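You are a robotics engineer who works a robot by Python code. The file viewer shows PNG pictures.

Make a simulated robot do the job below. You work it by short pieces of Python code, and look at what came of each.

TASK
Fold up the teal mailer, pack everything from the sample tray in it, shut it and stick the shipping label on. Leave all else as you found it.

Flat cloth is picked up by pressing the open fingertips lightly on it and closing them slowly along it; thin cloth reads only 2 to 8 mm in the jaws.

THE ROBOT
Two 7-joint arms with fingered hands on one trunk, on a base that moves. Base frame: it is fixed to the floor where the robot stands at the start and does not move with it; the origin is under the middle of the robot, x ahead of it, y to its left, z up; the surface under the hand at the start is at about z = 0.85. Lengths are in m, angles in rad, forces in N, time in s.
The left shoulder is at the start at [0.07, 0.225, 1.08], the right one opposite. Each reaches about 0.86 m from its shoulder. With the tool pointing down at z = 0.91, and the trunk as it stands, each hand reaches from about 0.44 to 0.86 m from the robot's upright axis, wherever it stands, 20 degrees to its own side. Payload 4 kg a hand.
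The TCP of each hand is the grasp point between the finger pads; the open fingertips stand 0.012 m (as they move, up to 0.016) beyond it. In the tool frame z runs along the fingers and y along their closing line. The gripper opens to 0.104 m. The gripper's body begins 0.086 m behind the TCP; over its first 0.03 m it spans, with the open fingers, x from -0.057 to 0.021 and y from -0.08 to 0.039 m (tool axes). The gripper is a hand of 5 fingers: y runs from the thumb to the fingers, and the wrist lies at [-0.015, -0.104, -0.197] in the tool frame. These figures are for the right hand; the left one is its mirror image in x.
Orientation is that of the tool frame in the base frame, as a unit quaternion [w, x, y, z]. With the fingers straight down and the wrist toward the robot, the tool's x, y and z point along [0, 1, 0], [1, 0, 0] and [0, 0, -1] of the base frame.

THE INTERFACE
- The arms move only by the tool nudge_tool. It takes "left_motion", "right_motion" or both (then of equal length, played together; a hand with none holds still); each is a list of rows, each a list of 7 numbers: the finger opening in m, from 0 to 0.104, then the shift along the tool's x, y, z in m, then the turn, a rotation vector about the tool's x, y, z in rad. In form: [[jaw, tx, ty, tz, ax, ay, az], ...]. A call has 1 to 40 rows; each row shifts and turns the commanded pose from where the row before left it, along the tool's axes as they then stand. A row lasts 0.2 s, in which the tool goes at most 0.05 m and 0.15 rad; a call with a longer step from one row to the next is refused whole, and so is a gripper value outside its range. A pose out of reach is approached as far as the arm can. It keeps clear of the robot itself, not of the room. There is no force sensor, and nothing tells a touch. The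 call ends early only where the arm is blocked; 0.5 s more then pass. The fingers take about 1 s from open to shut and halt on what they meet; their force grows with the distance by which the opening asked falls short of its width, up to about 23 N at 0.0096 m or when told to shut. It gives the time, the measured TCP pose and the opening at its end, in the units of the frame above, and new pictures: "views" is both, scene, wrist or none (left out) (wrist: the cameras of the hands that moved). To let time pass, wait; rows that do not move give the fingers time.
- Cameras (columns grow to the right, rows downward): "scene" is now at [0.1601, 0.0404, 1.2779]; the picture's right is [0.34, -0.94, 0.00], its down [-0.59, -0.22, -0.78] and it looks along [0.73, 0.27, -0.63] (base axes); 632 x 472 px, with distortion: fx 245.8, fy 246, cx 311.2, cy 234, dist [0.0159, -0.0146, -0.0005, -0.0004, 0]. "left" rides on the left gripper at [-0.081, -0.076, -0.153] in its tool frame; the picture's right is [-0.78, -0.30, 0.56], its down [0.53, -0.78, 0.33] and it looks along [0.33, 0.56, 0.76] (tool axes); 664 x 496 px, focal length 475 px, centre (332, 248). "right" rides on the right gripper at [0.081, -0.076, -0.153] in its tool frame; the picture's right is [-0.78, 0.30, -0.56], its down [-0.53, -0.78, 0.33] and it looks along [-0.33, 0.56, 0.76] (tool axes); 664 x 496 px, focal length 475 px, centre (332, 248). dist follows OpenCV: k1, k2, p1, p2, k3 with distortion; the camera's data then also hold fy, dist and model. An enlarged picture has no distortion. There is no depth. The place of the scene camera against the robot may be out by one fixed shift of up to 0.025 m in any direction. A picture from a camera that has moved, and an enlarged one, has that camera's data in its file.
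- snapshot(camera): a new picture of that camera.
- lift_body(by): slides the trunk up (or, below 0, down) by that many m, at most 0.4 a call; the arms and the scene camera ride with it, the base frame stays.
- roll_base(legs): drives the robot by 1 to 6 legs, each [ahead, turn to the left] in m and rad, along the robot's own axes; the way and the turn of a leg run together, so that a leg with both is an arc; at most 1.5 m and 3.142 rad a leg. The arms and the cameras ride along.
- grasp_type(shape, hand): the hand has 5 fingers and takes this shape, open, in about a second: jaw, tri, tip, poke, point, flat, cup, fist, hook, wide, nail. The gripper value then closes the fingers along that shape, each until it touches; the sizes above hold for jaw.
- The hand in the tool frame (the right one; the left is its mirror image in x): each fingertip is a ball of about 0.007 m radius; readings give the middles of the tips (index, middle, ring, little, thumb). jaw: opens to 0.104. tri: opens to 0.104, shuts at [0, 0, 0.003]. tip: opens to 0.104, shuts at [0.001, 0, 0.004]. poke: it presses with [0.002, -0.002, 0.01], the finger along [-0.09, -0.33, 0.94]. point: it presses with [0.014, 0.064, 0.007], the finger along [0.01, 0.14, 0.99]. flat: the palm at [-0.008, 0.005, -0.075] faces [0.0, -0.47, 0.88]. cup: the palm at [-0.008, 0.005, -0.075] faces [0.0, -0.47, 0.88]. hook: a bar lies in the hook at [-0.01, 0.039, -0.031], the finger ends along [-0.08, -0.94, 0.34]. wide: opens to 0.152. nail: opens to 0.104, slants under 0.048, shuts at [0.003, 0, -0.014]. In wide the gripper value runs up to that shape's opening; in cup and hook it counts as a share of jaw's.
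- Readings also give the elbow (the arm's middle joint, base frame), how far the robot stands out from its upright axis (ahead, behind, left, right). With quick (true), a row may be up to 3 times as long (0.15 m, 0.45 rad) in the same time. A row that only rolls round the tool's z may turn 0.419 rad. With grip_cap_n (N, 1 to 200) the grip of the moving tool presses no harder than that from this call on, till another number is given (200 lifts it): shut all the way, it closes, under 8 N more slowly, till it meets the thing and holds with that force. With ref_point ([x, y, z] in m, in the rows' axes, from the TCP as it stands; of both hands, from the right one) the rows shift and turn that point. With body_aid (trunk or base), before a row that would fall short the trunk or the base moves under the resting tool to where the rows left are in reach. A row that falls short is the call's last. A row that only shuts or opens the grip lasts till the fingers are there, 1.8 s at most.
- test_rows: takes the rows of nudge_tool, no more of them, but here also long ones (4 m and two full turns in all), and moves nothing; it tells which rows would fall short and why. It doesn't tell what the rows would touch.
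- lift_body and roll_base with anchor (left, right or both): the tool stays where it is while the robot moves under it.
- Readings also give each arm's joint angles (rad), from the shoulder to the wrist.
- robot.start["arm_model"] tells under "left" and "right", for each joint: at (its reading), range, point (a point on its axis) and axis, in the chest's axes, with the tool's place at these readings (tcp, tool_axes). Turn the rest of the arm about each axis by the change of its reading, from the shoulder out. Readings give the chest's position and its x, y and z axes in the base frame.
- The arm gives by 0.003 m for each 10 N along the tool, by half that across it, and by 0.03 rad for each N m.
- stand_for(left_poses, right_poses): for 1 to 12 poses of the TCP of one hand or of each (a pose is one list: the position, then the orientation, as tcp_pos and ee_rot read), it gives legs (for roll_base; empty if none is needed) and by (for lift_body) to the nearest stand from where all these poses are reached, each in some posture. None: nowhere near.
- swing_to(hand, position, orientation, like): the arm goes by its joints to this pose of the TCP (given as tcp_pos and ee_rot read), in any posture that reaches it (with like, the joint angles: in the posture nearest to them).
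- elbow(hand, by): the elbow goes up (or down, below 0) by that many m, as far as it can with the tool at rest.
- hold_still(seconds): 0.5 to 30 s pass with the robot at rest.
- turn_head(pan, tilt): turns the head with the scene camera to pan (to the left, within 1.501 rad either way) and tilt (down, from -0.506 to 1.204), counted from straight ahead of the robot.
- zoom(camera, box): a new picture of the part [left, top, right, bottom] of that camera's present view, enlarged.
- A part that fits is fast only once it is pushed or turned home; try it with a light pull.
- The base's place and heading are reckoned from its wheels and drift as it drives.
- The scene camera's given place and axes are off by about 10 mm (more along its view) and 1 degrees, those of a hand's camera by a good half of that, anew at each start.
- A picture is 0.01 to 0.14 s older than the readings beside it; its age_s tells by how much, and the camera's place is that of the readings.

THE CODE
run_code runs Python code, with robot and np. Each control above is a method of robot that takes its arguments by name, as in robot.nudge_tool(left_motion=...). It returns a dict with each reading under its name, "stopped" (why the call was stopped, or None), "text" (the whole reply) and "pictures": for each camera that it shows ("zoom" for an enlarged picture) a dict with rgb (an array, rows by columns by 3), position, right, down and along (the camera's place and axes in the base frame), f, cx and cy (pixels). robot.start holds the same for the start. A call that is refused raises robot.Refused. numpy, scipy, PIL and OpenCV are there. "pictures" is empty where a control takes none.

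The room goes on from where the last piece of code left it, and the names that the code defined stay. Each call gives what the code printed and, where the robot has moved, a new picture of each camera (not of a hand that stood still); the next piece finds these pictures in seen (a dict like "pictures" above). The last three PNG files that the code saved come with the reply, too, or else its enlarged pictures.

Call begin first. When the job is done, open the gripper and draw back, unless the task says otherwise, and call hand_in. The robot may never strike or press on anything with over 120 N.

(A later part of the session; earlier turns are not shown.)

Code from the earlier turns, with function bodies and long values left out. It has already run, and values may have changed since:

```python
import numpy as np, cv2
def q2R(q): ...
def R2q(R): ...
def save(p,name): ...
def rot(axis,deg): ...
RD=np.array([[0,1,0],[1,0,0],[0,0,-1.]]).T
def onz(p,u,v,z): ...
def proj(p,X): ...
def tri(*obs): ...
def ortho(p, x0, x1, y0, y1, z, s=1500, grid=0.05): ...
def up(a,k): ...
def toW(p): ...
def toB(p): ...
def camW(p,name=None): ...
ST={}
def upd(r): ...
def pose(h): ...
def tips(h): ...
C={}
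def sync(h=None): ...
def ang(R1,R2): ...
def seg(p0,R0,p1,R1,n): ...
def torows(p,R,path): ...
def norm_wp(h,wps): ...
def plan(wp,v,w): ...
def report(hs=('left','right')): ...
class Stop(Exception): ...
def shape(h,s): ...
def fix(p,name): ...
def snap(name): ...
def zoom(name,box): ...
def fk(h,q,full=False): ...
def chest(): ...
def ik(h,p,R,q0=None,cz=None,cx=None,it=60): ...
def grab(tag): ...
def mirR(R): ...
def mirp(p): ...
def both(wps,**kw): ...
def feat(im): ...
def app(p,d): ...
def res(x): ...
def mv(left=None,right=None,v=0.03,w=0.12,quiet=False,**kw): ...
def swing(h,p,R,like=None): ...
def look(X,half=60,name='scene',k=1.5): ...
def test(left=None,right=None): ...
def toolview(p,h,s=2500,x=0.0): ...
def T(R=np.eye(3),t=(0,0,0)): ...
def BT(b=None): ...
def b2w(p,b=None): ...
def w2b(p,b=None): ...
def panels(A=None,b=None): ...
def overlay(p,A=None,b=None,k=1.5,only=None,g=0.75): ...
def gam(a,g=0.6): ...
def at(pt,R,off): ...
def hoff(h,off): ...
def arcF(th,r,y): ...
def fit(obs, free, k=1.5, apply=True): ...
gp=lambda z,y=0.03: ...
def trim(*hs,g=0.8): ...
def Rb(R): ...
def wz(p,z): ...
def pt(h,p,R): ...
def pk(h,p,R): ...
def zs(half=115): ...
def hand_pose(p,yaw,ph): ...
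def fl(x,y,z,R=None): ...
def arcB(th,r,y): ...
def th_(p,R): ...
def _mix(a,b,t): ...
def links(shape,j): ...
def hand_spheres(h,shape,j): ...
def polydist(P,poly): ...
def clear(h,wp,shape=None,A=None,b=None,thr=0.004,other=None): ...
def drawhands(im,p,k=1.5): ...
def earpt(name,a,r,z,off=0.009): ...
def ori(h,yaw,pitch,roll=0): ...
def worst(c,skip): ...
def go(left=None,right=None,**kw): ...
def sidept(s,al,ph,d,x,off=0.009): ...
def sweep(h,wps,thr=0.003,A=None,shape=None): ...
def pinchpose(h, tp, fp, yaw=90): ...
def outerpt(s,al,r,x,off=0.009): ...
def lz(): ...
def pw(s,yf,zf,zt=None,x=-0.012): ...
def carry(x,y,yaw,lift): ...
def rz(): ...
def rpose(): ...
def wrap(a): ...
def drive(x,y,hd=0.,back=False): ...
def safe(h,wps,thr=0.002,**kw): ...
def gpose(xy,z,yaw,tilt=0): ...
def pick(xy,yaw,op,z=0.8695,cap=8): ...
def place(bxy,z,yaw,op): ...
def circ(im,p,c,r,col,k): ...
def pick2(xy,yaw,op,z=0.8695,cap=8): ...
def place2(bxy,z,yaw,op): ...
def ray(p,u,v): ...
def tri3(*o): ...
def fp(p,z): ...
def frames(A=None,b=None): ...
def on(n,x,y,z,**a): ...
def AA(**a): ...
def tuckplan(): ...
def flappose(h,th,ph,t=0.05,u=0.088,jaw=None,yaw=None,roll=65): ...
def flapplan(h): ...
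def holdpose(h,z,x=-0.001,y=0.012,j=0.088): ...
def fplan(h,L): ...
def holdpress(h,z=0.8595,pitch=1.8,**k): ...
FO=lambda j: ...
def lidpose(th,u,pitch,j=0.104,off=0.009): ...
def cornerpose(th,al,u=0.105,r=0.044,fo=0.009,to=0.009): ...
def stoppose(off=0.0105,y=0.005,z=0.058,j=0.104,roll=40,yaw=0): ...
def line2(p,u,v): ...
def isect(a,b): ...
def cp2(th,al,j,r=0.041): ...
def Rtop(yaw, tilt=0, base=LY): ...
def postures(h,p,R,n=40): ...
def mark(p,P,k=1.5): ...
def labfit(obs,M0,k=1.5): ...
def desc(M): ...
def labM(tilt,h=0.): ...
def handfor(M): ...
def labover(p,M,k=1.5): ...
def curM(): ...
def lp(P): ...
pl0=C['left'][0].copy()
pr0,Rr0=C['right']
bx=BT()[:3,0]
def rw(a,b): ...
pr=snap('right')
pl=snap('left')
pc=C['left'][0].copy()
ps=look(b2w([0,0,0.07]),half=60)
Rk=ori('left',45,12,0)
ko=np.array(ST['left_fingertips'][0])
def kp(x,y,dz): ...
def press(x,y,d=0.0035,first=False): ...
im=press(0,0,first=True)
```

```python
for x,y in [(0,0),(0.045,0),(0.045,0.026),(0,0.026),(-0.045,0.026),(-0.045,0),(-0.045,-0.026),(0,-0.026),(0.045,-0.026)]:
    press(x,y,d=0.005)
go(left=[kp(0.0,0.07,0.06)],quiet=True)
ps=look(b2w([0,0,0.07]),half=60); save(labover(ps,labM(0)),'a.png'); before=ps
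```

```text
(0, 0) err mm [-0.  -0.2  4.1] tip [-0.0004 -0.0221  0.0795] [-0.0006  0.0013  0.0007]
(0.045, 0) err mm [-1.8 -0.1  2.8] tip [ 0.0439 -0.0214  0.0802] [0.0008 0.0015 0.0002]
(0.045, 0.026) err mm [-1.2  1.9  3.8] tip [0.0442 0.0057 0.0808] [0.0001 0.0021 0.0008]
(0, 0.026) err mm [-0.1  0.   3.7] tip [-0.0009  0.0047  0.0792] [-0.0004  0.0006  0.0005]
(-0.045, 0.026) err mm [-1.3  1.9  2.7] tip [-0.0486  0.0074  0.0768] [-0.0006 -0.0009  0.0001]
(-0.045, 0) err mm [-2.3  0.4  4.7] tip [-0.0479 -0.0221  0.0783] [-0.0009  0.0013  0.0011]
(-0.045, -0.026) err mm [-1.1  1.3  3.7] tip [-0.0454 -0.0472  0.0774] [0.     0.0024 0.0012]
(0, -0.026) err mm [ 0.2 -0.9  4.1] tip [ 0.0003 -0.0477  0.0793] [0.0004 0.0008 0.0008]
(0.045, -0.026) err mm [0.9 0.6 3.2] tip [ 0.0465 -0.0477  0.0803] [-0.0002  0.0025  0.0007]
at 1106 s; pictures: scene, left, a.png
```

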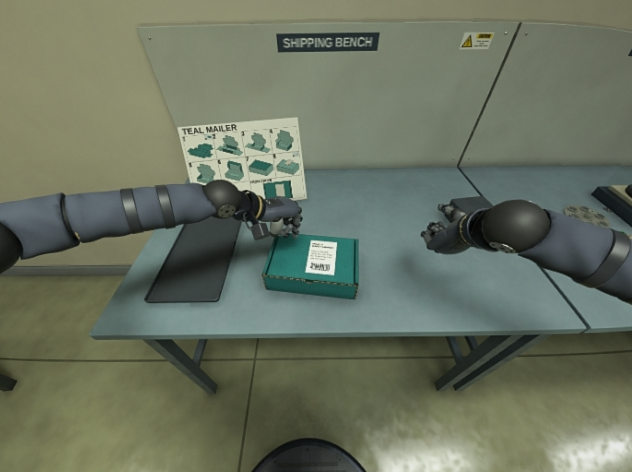

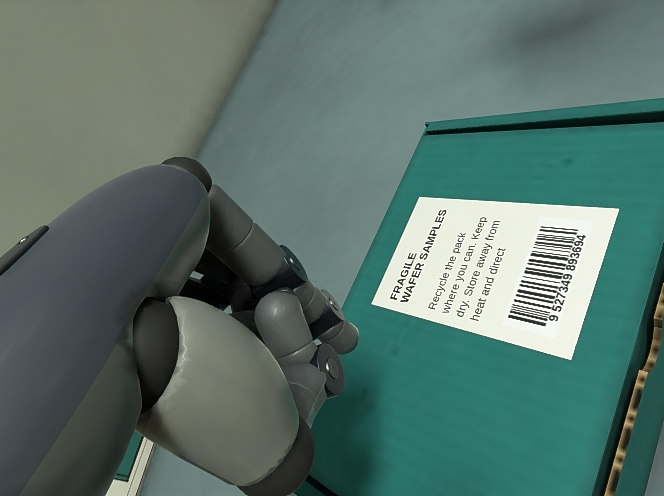

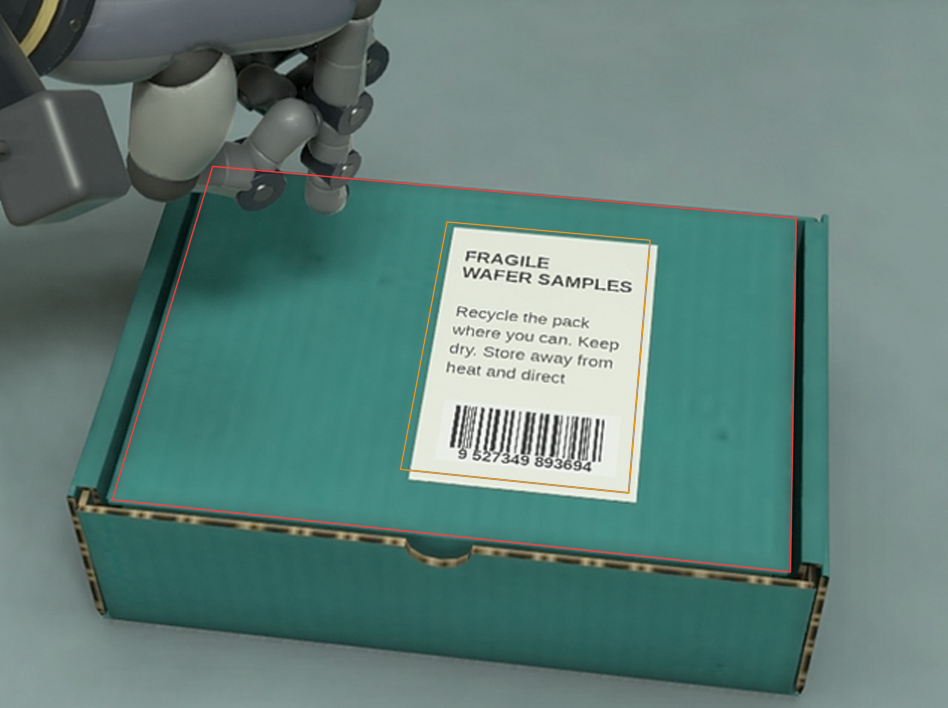

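```python
go(left=[kp(0,0,0.012)],v=0.02,quiet=True); trim('left')
go(left=[kp(0,0,0.002),kp(0,0,-0.0015),None],v=0.002); print(w2b(tips('left')[0]))
go(left=[kp(0.002,0.009,-0.0015),None],v=0.0015); print(w2b(tips('left')[0]),np.array(ST['left_fingertips'][0])-ko)
go(left=[kp(0.002,0.009,0.012)],v=0.004,quiet=True); go(left=[kp(0.0,0.07,0.06)],quiet=True)
ps=look(b2w([0,0,0.07]),half=60); save(labover(ps,labM(0)),'a.png')
```

```text
left tcp [0.5209 0.1663 0.9498] err mm [-0.6 -1.2  2.6] rot err 0.4 open 0.0000 q [ 1.41  0.41 -1.75  1.53  1.08 -0.5   0.45]
left tcp [0.5212 0.1668 0.9351] err mm [-0.2 -0.6  1.4] rot err 0.4 open 0.0000 q [ 1.4   0.4  -1.78  1.51  1.06 -0.47  0.47]
[ 0.0005 -0.0232  0.0806]
left tcp [0.5232 0.1758 0.9356] err mm [-1.5 -0.3  1.8] rot err 0.4 open 0.0000 q [ 1.4   0.42 -1.78  1.51  1.09 -0.45  0.44]
[ 0.0012 -0.014   0.0811] [-0.0002  0.0025  0.0007]
at 1115 s; pictures: scene, a.png
```

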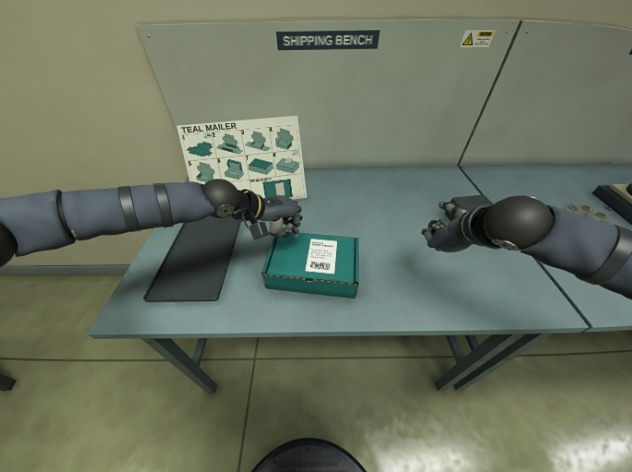

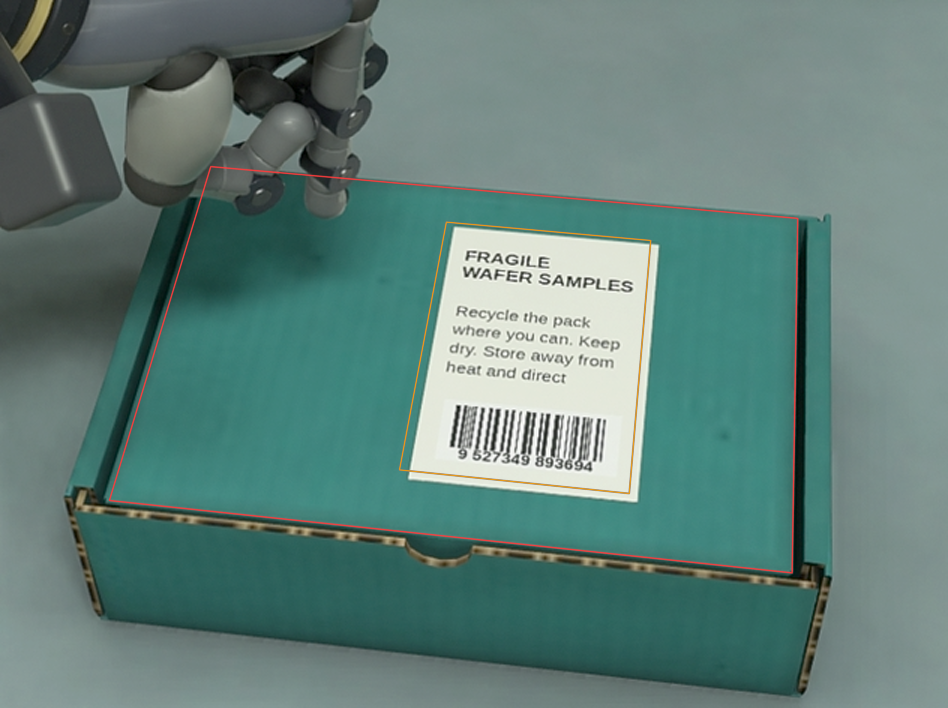

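```python
go(left=[kp(0,0,0.012)],v=0.02,quiet=True); trim('left')
go(left=[kp(0,0,0.002),kp(0,0,-0.005)]+[None]*15,v=0.003)
go(left=[kp(0,0,0.015)],v=0.005,quiet=True)
safe('left',[kp(0,0.06,0.08),(np.array([0.43,0.42,1.08]),ori('left',20,5,10))],quiet=True)
shape('left','jaw')
go(right=[(np.array([0.52,-0.14,1.12]),None)],quiet=True)
pre=np.array([0.42,-0.10,1.12]); q,e=ik('right',pre,RD,q0=[1.8,1.3,-1.5,2.1,1.3,-1.3,0.9]); print(np.round(q,2),e)
swing('right',pre,RD,like=q); shape('right','jaw')
upd(robot.hold_still(seconds=10)); report()
p=look(b2w([0,0,0.05]),half=75); save(gam(up(p['rgb'],1.5),.7),'a.png')
s0=fix(robot.start['pictures']['scene'],'scene'); s1=snap('scene')
save(gam(np.vstack([ortho(s0,0.32,1.0,-0.55,0.78,0.855,700,0.1),ortho(s1,0.32,1.0,-0.55,0.78,0.855,700,0.1)]),.75),'b.png')
```

```text
left tcp [0.5229 0.1687 0.9461] err mm [ 1.4  1.2 -1.1] rot err 0.3 open 0.0000 q [ 1.45  0.4  -1.8   1.53  1.11 -0.47  0.48]
left tcp [0.5224 0.1684 0.9332] err mm [0.9 0.9 3. ] rot err 0.2 open 0.0000 q [ 1.42  0.4  -1.8   1.51  1.07 -0.46  0.48]
[ 1.75  1.36 -1.55  2.16  1.24 -1.27  0.85] 1.32292895683351e-05
None
right tcp [ 0.4207 -0.0998  1.1195] err mm [ 0.7  0.2 -0.5] rot err 0.5 open 0.0312 q [ 1.49  1.36 -1.3   2.17  1.19 -1.3   0.84]
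left tcp [0.4294 0.4218 1.0824] err mm [-0.6  1.8  2.4] rot err 0.3 open 0.0983 q [ 1.75  1.22 -1.76  2.1   1.44 -0.78  0.5 ]
right tcp [ 0.4204 -0.0997  1.1192] err mm [ 0.4  0.3 -0.8] rot err 0.2 open 0.1041 q [ 1.5   1.36 -1.29  2.16  1.21 -1.31  0.84]
at 1142 s; pictures: scene, right, left, a.png, b.png
```

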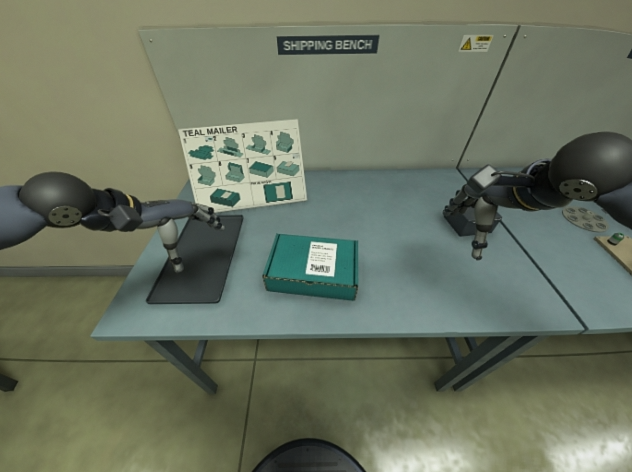

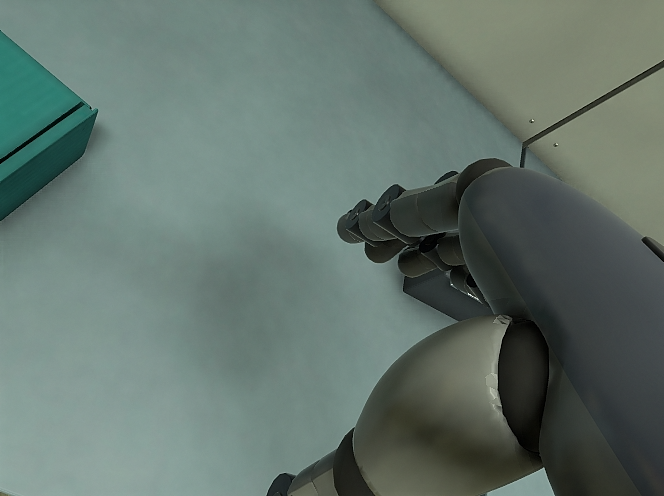

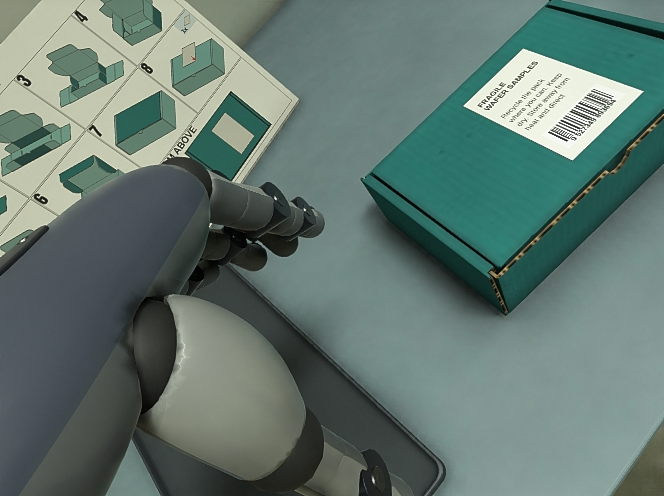

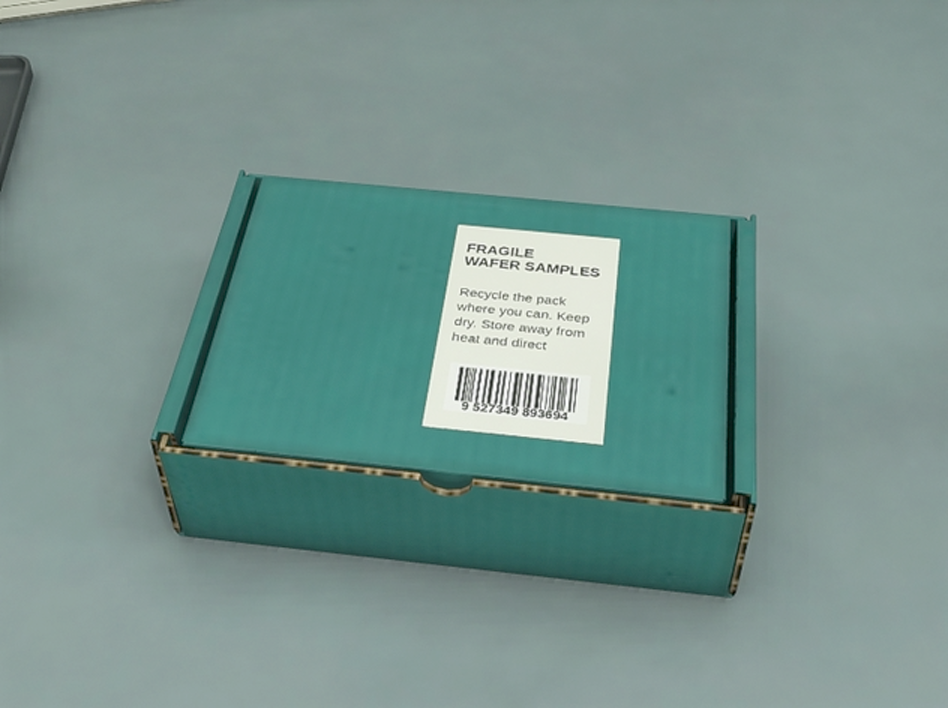

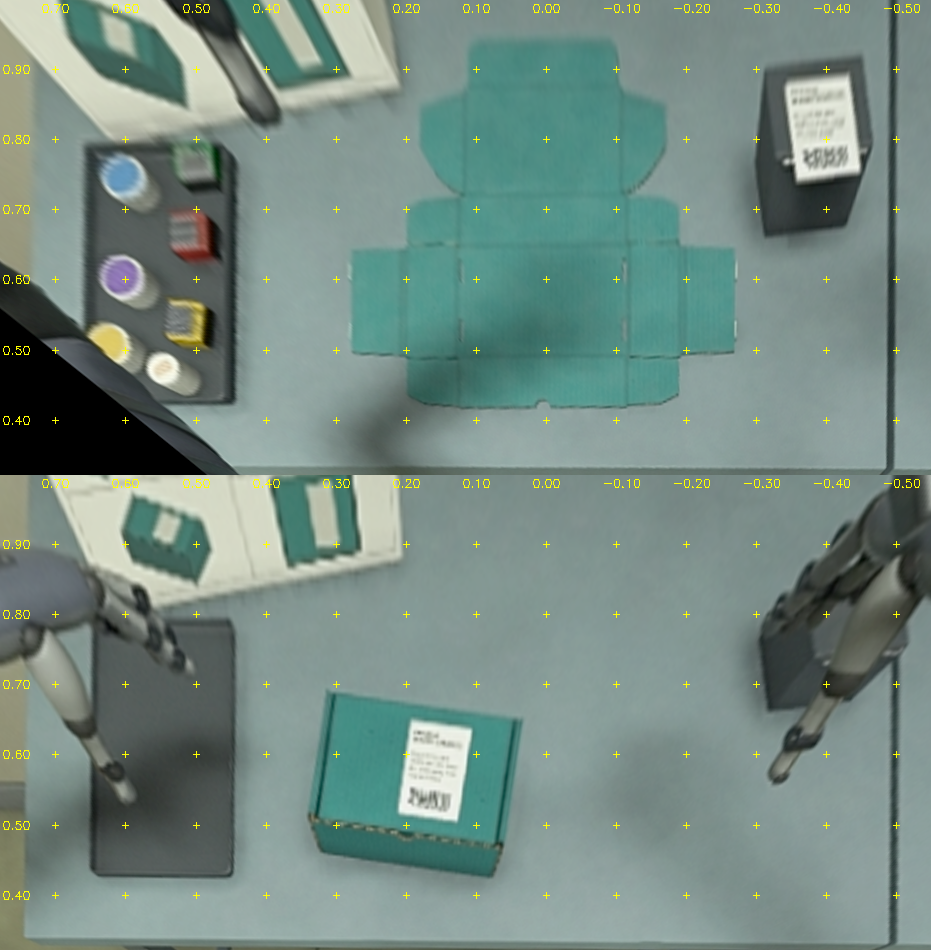

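```python
r=upd(robot.roll_base(legs=[[-0.15,0]])); print(r['stopped']); sync()
upd(robot.hold_still(seconds=5))
p=look(b2w([0,0,0.05]),half=60); save(gam(up(p['rgb'],1.5),.7),'a.png')
```

```text
None
at 1149 s; pictures: scene, right, left, a.png
```

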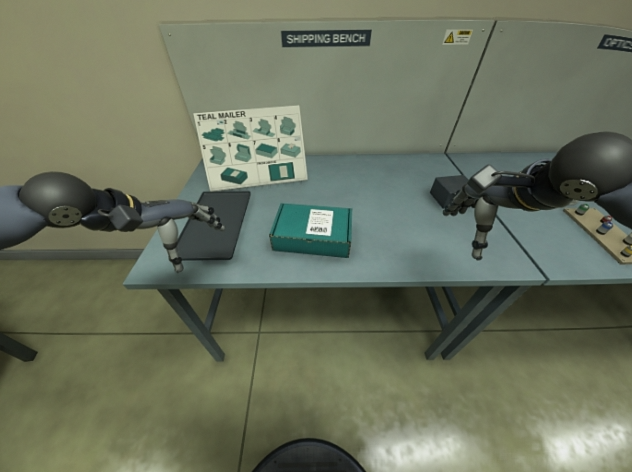

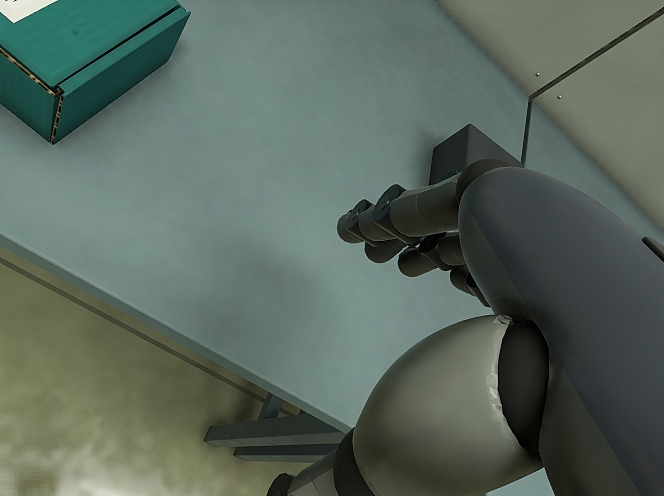

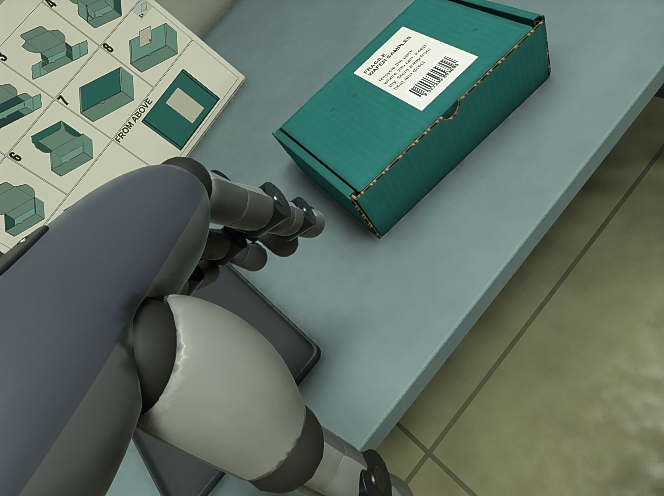

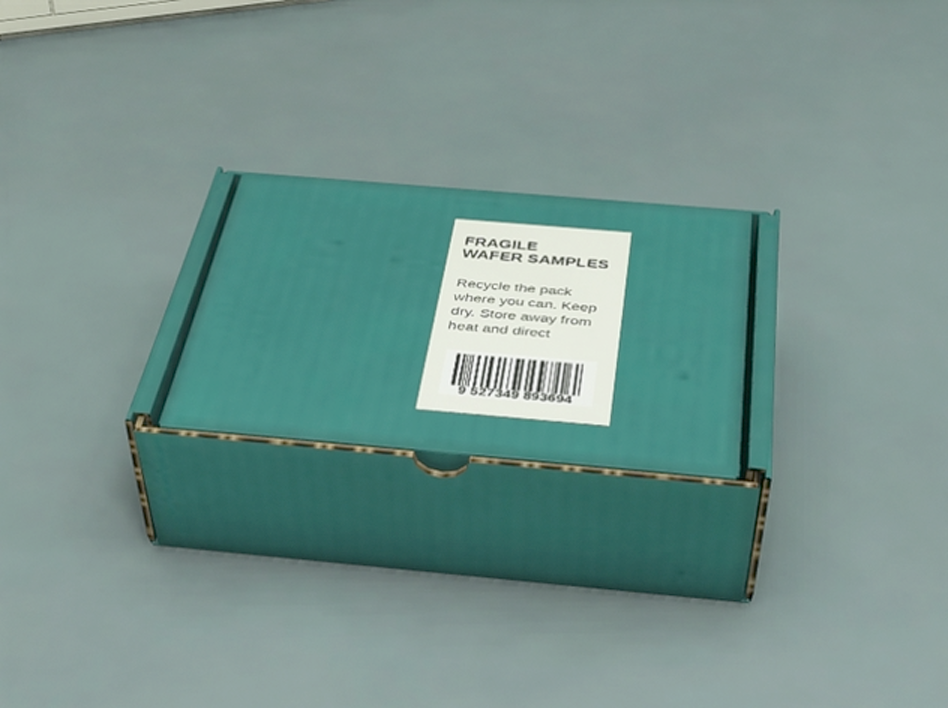

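Request:
hand_in()

```text
Handed in.
```

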